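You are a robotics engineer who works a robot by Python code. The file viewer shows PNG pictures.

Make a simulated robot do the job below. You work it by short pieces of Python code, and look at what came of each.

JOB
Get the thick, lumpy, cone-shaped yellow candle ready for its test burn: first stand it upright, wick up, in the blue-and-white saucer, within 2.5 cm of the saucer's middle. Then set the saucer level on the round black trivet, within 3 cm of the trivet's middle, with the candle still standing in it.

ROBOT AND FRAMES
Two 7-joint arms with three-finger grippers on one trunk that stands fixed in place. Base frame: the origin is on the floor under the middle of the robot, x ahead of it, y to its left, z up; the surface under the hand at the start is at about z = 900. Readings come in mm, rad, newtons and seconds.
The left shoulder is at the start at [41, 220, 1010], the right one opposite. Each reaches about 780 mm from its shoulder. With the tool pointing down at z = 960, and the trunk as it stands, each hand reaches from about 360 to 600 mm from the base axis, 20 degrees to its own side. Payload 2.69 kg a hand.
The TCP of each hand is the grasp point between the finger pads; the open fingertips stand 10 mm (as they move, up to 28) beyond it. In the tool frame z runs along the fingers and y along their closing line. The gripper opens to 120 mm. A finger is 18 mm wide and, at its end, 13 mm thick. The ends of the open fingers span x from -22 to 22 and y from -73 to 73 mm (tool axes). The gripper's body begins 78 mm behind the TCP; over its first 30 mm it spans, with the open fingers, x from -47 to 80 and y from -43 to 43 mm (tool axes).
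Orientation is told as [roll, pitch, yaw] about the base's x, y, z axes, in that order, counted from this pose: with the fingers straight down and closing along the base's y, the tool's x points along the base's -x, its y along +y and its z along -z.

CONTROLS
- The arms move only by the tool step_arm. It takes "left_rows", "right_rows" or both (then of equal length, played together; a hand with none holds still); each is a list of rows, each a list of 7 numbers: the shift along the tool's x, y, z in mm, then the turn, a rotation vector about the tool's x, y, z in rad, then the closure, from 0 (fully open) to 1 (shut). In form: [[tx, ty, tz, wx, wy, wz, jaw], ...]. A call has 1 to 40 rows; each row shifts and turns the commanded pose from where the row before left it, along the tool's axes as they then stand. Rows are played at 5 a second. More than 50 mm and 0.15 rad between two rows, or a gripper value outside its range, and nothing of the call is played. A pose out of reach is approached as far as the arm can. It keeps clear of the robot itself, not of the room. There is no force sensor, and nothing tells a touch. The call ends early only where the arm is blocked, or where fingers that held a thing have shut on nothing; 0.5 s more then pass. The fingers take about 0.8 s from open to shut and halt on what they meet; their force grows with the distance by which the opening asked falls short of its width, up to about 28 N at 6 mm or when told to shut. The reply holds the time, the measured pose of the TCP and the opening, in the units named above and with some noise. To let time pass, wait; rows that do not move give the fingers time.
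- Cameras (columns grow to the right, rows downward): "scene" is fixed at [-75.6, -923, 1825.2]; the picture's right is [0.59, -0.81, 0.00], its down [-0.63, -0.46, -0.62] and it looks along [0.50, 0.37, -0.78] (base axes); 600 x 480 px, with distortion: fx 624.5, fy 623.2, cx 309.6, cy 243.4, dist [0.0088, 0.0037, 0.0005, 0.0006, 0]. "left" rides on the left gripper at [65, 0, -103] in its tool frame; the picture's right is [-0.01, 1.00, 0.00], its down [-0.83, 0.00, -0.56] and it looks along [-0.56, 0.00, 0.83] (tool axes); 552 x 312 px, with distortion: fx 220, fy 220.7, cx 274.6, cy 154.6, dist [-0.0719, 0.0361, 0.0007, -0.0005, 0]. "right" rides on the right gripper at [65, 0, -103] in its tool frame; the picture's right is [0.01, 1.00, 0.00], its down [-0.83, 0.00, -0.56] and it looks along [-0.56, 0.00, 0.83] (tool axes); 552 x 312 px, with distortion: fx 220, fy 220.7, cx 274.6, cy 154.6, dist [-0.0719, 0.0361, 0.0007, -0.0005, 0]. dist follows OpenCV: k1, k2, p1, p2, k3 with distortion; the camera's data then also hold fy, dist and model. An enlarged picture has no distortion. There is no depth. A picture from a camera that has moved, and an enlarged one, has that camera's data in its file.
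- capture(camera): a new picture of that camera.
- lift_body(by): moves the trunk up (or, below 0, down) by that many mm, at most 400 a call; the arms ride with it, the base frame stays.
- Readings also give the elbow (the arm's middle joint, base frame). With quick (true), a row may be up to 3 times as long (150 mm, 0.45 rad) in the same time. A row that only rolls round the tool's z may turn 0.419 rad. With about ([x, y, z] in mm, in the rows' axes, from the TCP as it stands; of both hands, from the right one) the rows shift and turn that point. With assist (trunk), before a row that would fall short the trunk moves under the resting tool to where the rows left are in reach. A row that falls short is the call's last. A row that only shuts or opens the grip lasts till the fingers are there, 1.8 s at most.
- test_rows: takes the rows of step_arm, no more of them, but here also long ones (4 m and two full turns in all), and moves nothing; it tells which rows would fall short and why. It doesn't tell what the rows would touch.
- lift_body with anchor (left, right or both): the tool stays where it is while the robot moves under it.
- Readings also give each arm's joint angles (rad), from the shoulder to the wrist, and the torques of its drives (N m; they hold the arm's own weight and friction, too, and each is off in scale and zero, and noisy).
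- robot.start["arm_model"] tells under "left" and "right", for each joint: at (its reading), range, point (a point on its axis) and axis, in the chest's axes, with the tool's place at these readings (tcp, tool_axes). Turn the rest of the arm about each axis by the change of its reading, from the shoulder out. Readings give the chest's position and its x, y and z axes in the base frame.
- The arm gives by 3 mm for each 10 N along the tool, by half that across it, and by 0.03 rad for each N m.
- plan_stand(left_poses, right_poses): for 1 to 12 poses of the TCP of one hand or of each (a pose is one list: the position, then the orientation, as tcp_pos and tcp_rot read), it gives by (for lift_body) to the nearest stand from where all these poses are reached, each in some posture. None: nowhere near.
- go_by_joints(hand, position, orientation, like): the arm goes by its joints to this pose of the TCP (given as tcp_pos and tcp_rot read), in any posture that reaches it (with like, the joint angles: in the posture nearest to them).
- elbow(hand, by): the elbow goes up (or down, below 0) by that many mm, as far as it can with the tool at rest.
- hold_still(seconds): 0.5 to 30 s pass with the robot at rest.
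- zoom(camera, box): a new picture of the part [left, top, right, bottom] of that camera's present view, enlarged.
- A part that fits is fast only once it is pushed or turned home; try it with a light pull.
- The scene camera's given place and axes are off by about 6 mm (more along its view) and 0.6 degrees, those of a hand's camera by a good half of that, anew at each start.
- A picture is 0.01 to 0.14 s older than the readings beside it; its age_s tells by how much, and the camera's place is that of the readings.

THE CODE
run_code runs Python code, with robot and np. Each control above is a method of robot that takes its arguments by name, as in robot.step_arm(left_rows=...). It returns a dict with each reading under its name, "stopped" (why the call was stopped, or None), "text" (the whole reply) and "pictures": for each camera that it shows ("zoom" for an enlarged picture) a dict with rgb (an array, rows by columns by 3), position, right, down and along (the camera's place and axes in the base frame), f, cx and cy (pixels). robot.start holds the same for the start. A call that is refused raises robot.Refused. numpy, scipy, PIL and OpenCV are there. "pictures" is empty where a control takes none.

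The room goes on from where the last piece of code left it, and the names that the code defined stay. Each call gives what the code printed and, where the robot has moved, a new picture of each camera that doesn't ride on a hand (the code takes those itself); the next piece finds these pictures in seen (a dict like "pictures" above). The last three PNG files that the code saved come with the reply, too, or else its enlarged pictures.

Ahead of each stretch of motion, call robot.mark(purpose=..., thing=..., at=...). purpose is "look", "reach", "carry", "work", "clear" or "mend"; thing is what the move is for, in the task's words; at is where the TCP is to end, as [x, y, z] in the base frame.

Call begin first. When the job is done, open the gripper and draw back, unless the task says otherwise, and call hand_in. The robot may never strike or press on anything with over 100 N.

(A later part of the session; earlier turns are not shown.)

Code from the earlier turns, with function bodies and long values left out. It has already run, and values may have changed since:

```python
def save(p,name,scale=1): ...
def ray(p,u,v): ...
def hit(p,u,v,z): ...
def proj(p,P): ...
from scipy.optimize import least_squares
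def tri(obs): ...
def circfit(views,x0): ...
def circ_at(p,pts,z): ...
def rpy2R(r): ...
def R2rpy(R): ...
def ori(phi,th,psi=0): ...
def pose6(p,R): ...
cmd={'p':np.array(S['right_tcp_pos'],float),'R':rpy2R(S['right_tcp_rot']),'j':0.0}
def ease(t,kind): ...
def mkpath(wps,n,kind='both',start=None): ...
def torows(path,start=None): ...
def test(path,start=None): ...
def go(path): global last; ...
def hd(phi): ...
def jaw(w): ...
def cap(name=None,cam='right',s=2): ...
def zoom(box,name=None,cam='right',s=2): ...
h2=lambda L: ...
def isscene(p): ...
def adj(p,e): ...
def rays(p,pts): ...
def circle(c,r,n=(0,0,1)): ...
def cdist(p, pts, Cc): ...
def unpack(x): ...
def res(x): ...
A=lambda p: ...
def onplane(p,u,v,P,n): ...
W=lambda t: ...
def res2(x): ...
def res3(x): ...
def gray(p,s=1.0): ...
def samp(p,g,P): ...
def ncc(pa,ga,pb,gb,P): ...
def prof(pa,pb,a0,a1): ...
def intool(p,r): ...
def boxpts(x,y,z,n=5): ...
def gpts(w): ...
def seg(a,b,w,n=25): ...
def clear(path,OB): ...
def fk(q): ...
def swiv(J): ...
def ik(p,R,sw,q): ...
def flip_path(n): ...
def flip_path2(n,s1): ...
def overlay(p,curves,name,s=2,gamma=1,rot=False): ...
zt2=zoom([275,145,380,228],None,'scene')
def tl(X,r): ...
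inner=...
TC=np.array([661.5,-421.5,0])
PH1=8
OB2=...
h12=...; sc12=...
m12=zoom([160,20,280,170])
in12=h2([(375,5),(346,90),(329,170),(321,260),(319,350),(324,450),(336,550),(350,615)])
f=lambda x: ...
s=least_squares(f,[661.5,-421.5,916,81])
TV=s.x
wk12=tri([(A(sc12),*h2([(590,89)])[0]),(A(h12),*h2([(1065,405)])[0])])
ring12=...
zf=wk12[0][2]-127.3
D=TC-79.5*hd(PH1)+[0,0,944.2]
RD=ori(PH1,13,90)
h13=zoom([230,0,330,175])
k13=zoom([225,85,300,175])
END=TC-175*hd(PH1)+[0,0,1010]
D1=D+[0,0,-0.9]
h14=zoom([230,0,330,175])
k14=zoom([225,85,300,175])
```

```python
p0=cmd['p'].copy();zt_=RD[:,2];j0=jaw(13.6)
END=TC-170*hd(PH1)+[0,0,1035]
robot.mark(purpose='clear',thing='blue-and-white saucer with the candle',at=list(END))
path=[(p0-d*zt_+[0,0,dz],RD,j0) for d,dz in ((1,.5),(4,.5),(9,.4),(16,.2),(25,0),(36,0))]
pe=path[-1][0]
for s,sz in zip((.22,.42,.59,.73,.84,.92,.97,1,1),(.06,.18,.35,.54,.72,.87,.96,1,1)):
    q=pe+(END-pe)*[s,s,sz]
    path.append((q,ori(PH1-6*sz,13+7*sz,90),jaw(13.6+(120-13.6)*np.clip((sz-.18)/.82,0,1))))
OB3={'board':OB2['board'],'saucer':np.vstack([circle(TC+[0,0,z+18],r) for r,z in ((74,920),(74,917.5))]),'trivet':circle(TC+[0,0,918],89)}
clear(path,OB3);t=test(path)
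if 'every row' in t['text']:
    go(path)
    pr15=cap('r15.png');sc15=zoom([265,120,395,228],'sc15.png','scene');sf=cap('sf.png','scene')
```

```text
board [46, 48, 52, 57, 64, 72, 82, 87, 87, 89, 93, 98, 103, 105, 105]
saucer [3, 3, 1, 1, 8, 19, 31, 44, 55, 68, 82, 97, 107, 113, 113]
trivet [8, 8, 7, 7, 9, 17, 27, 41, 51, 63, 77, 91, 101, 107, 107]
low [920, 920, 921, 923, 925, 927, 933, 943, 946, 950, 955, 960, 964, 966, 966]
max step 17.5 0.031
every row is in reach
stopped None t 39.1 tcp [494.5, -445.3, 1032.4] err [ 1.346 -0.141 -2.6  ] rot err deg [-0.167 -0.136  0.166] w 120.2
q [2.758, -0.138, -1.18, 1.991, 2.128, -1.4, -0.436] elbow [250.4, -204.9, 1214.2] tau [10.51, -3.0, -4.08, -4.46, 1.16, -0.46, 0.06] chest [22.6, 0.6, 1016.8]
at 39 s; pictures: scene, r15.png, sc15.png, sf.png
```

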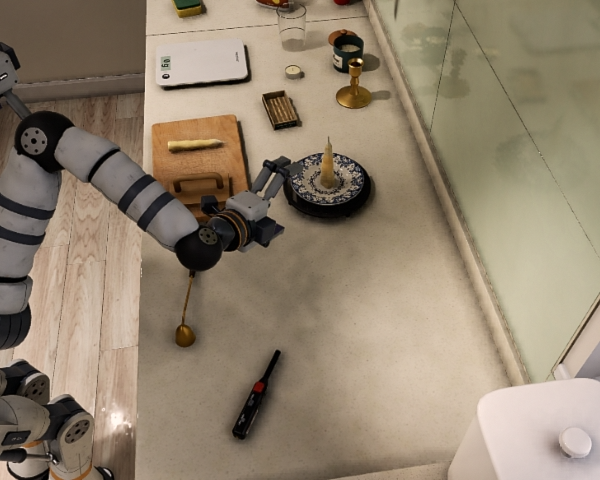

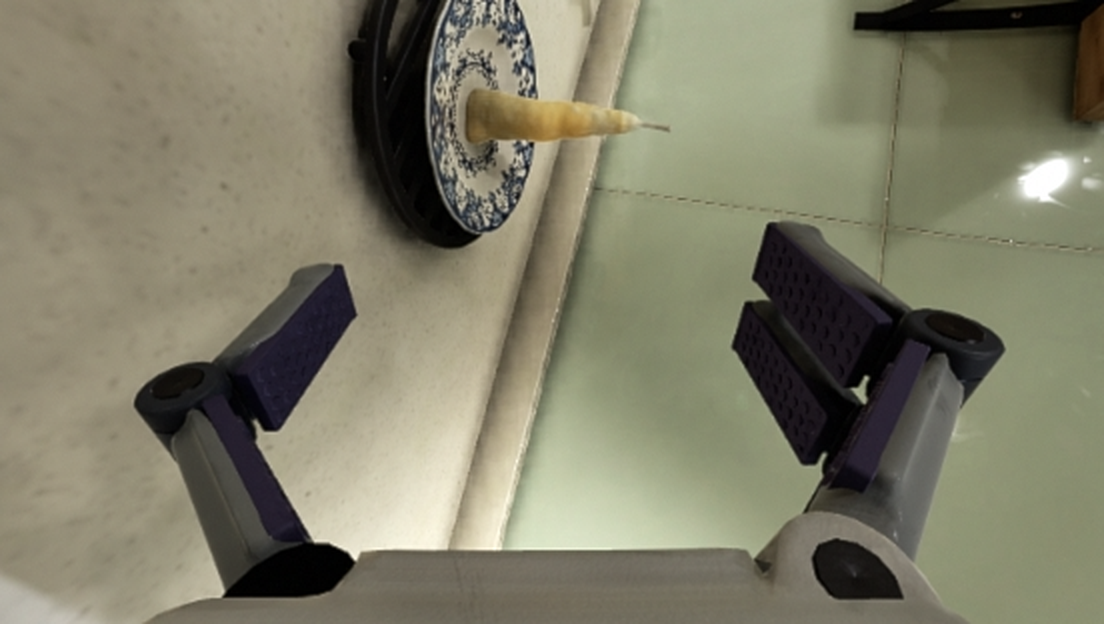

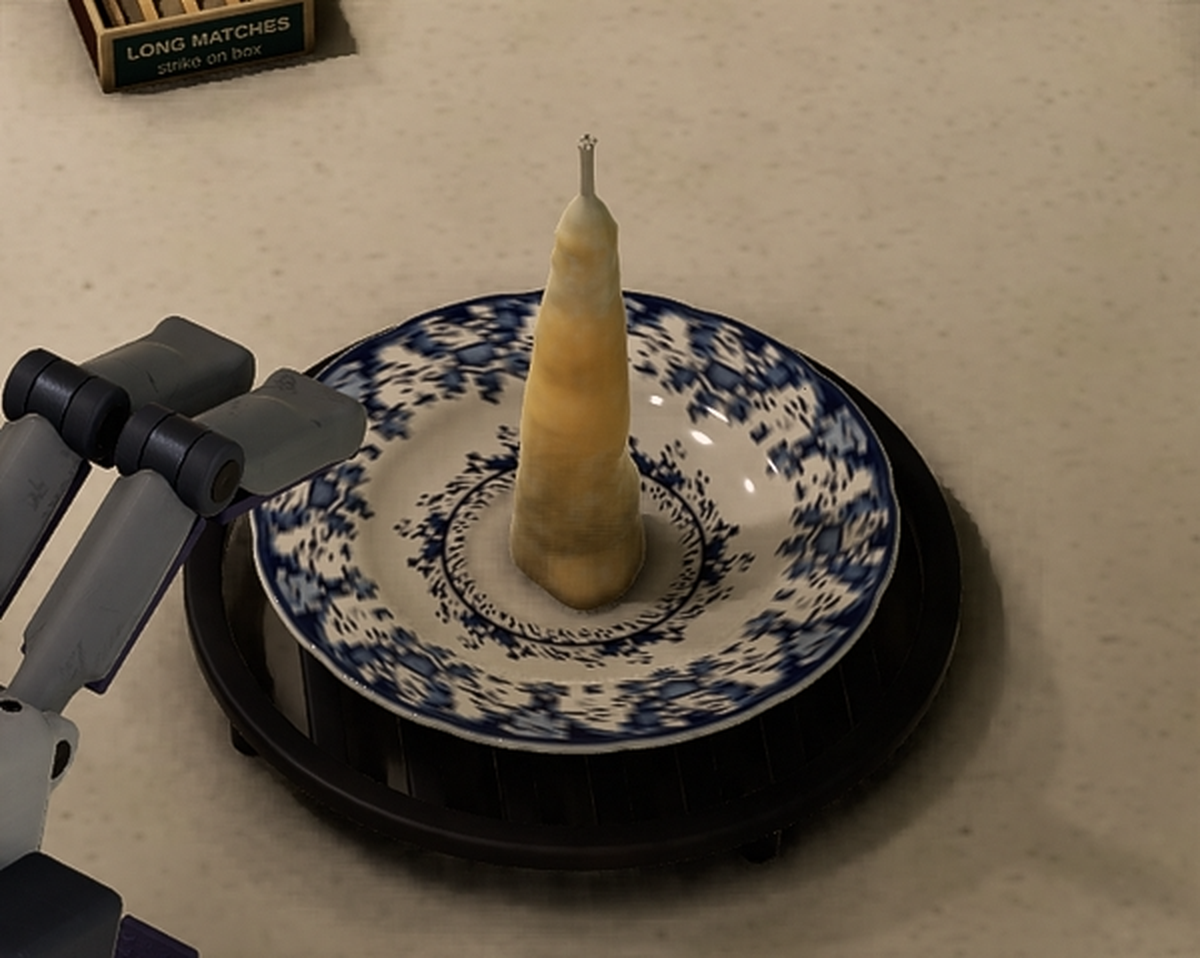

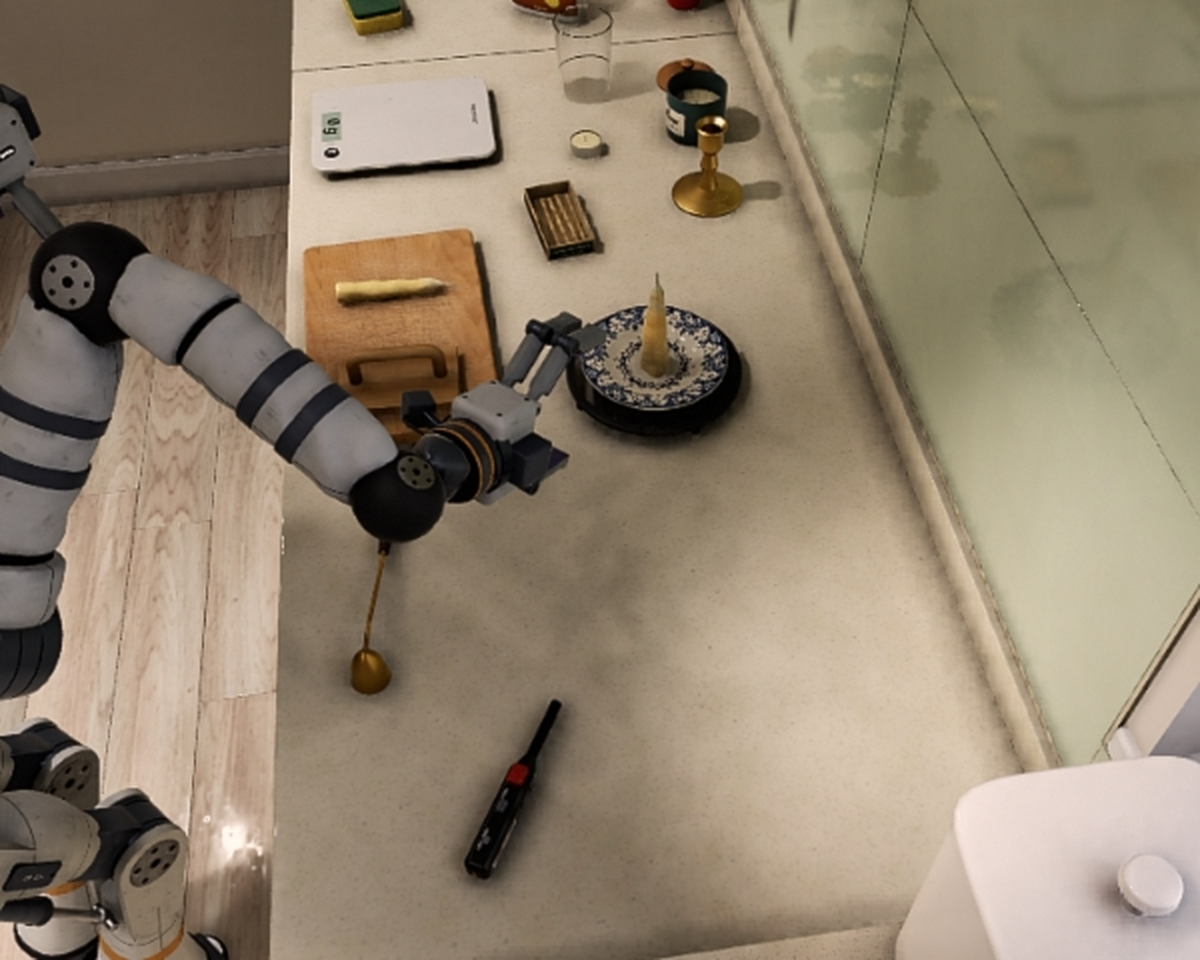

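```python
ring15=h2([(500,474),(460,505),(444,550),(465,603),(520,638),(580,646),(650,628),(692,592),(704,550),(686,507),(650,479)])
c,_=circ_at(A(sc15),ring15,924.3);t_,_=circ_at(A(zt2),inner,918)
wk=tri([(A(sc15),*h2([(587,143)])[0]),(A(pr15),*h2([(668,129)])[0])])
print('saucer',c,'trivet',t_,'offset',np.linalg.norm(c[:2]-t_[:2]));print('wick',wk,'from the saucer middle',np.linalg.norm(wk[0][:2]-c[:2]),'base',np.linalg.norm(hit(A(sc15),*h2([(578,558)])[0],923)[:2]-c[:2]))
zl2=zoom([215,340,300,445],'zl2.png','scene',1)
```

```text
saucer [ 658.472 -423.692   29.796] trivet [ 660.237 -421.856   80.786] offset 2.5468200477436493
wick (array([ 662.411, -420.669, 1043.12 ]), [0.5, 0.5]) from the saucer middle 4.964799940766385 base 1.4169815603443445
at 39 s; pictures: zl2.png
```

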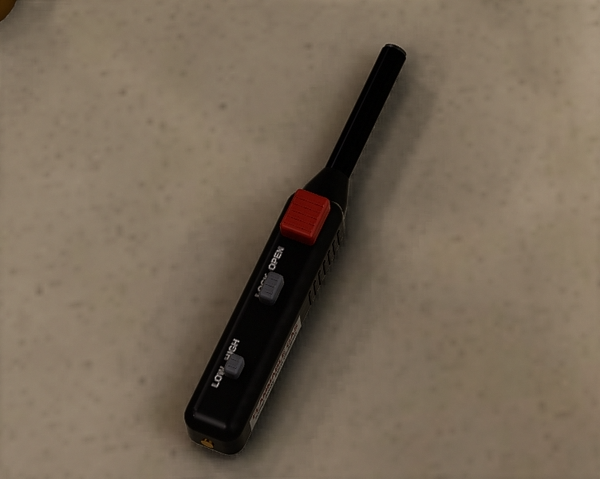

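Request:
hand_in()

```text
Handed in.
```

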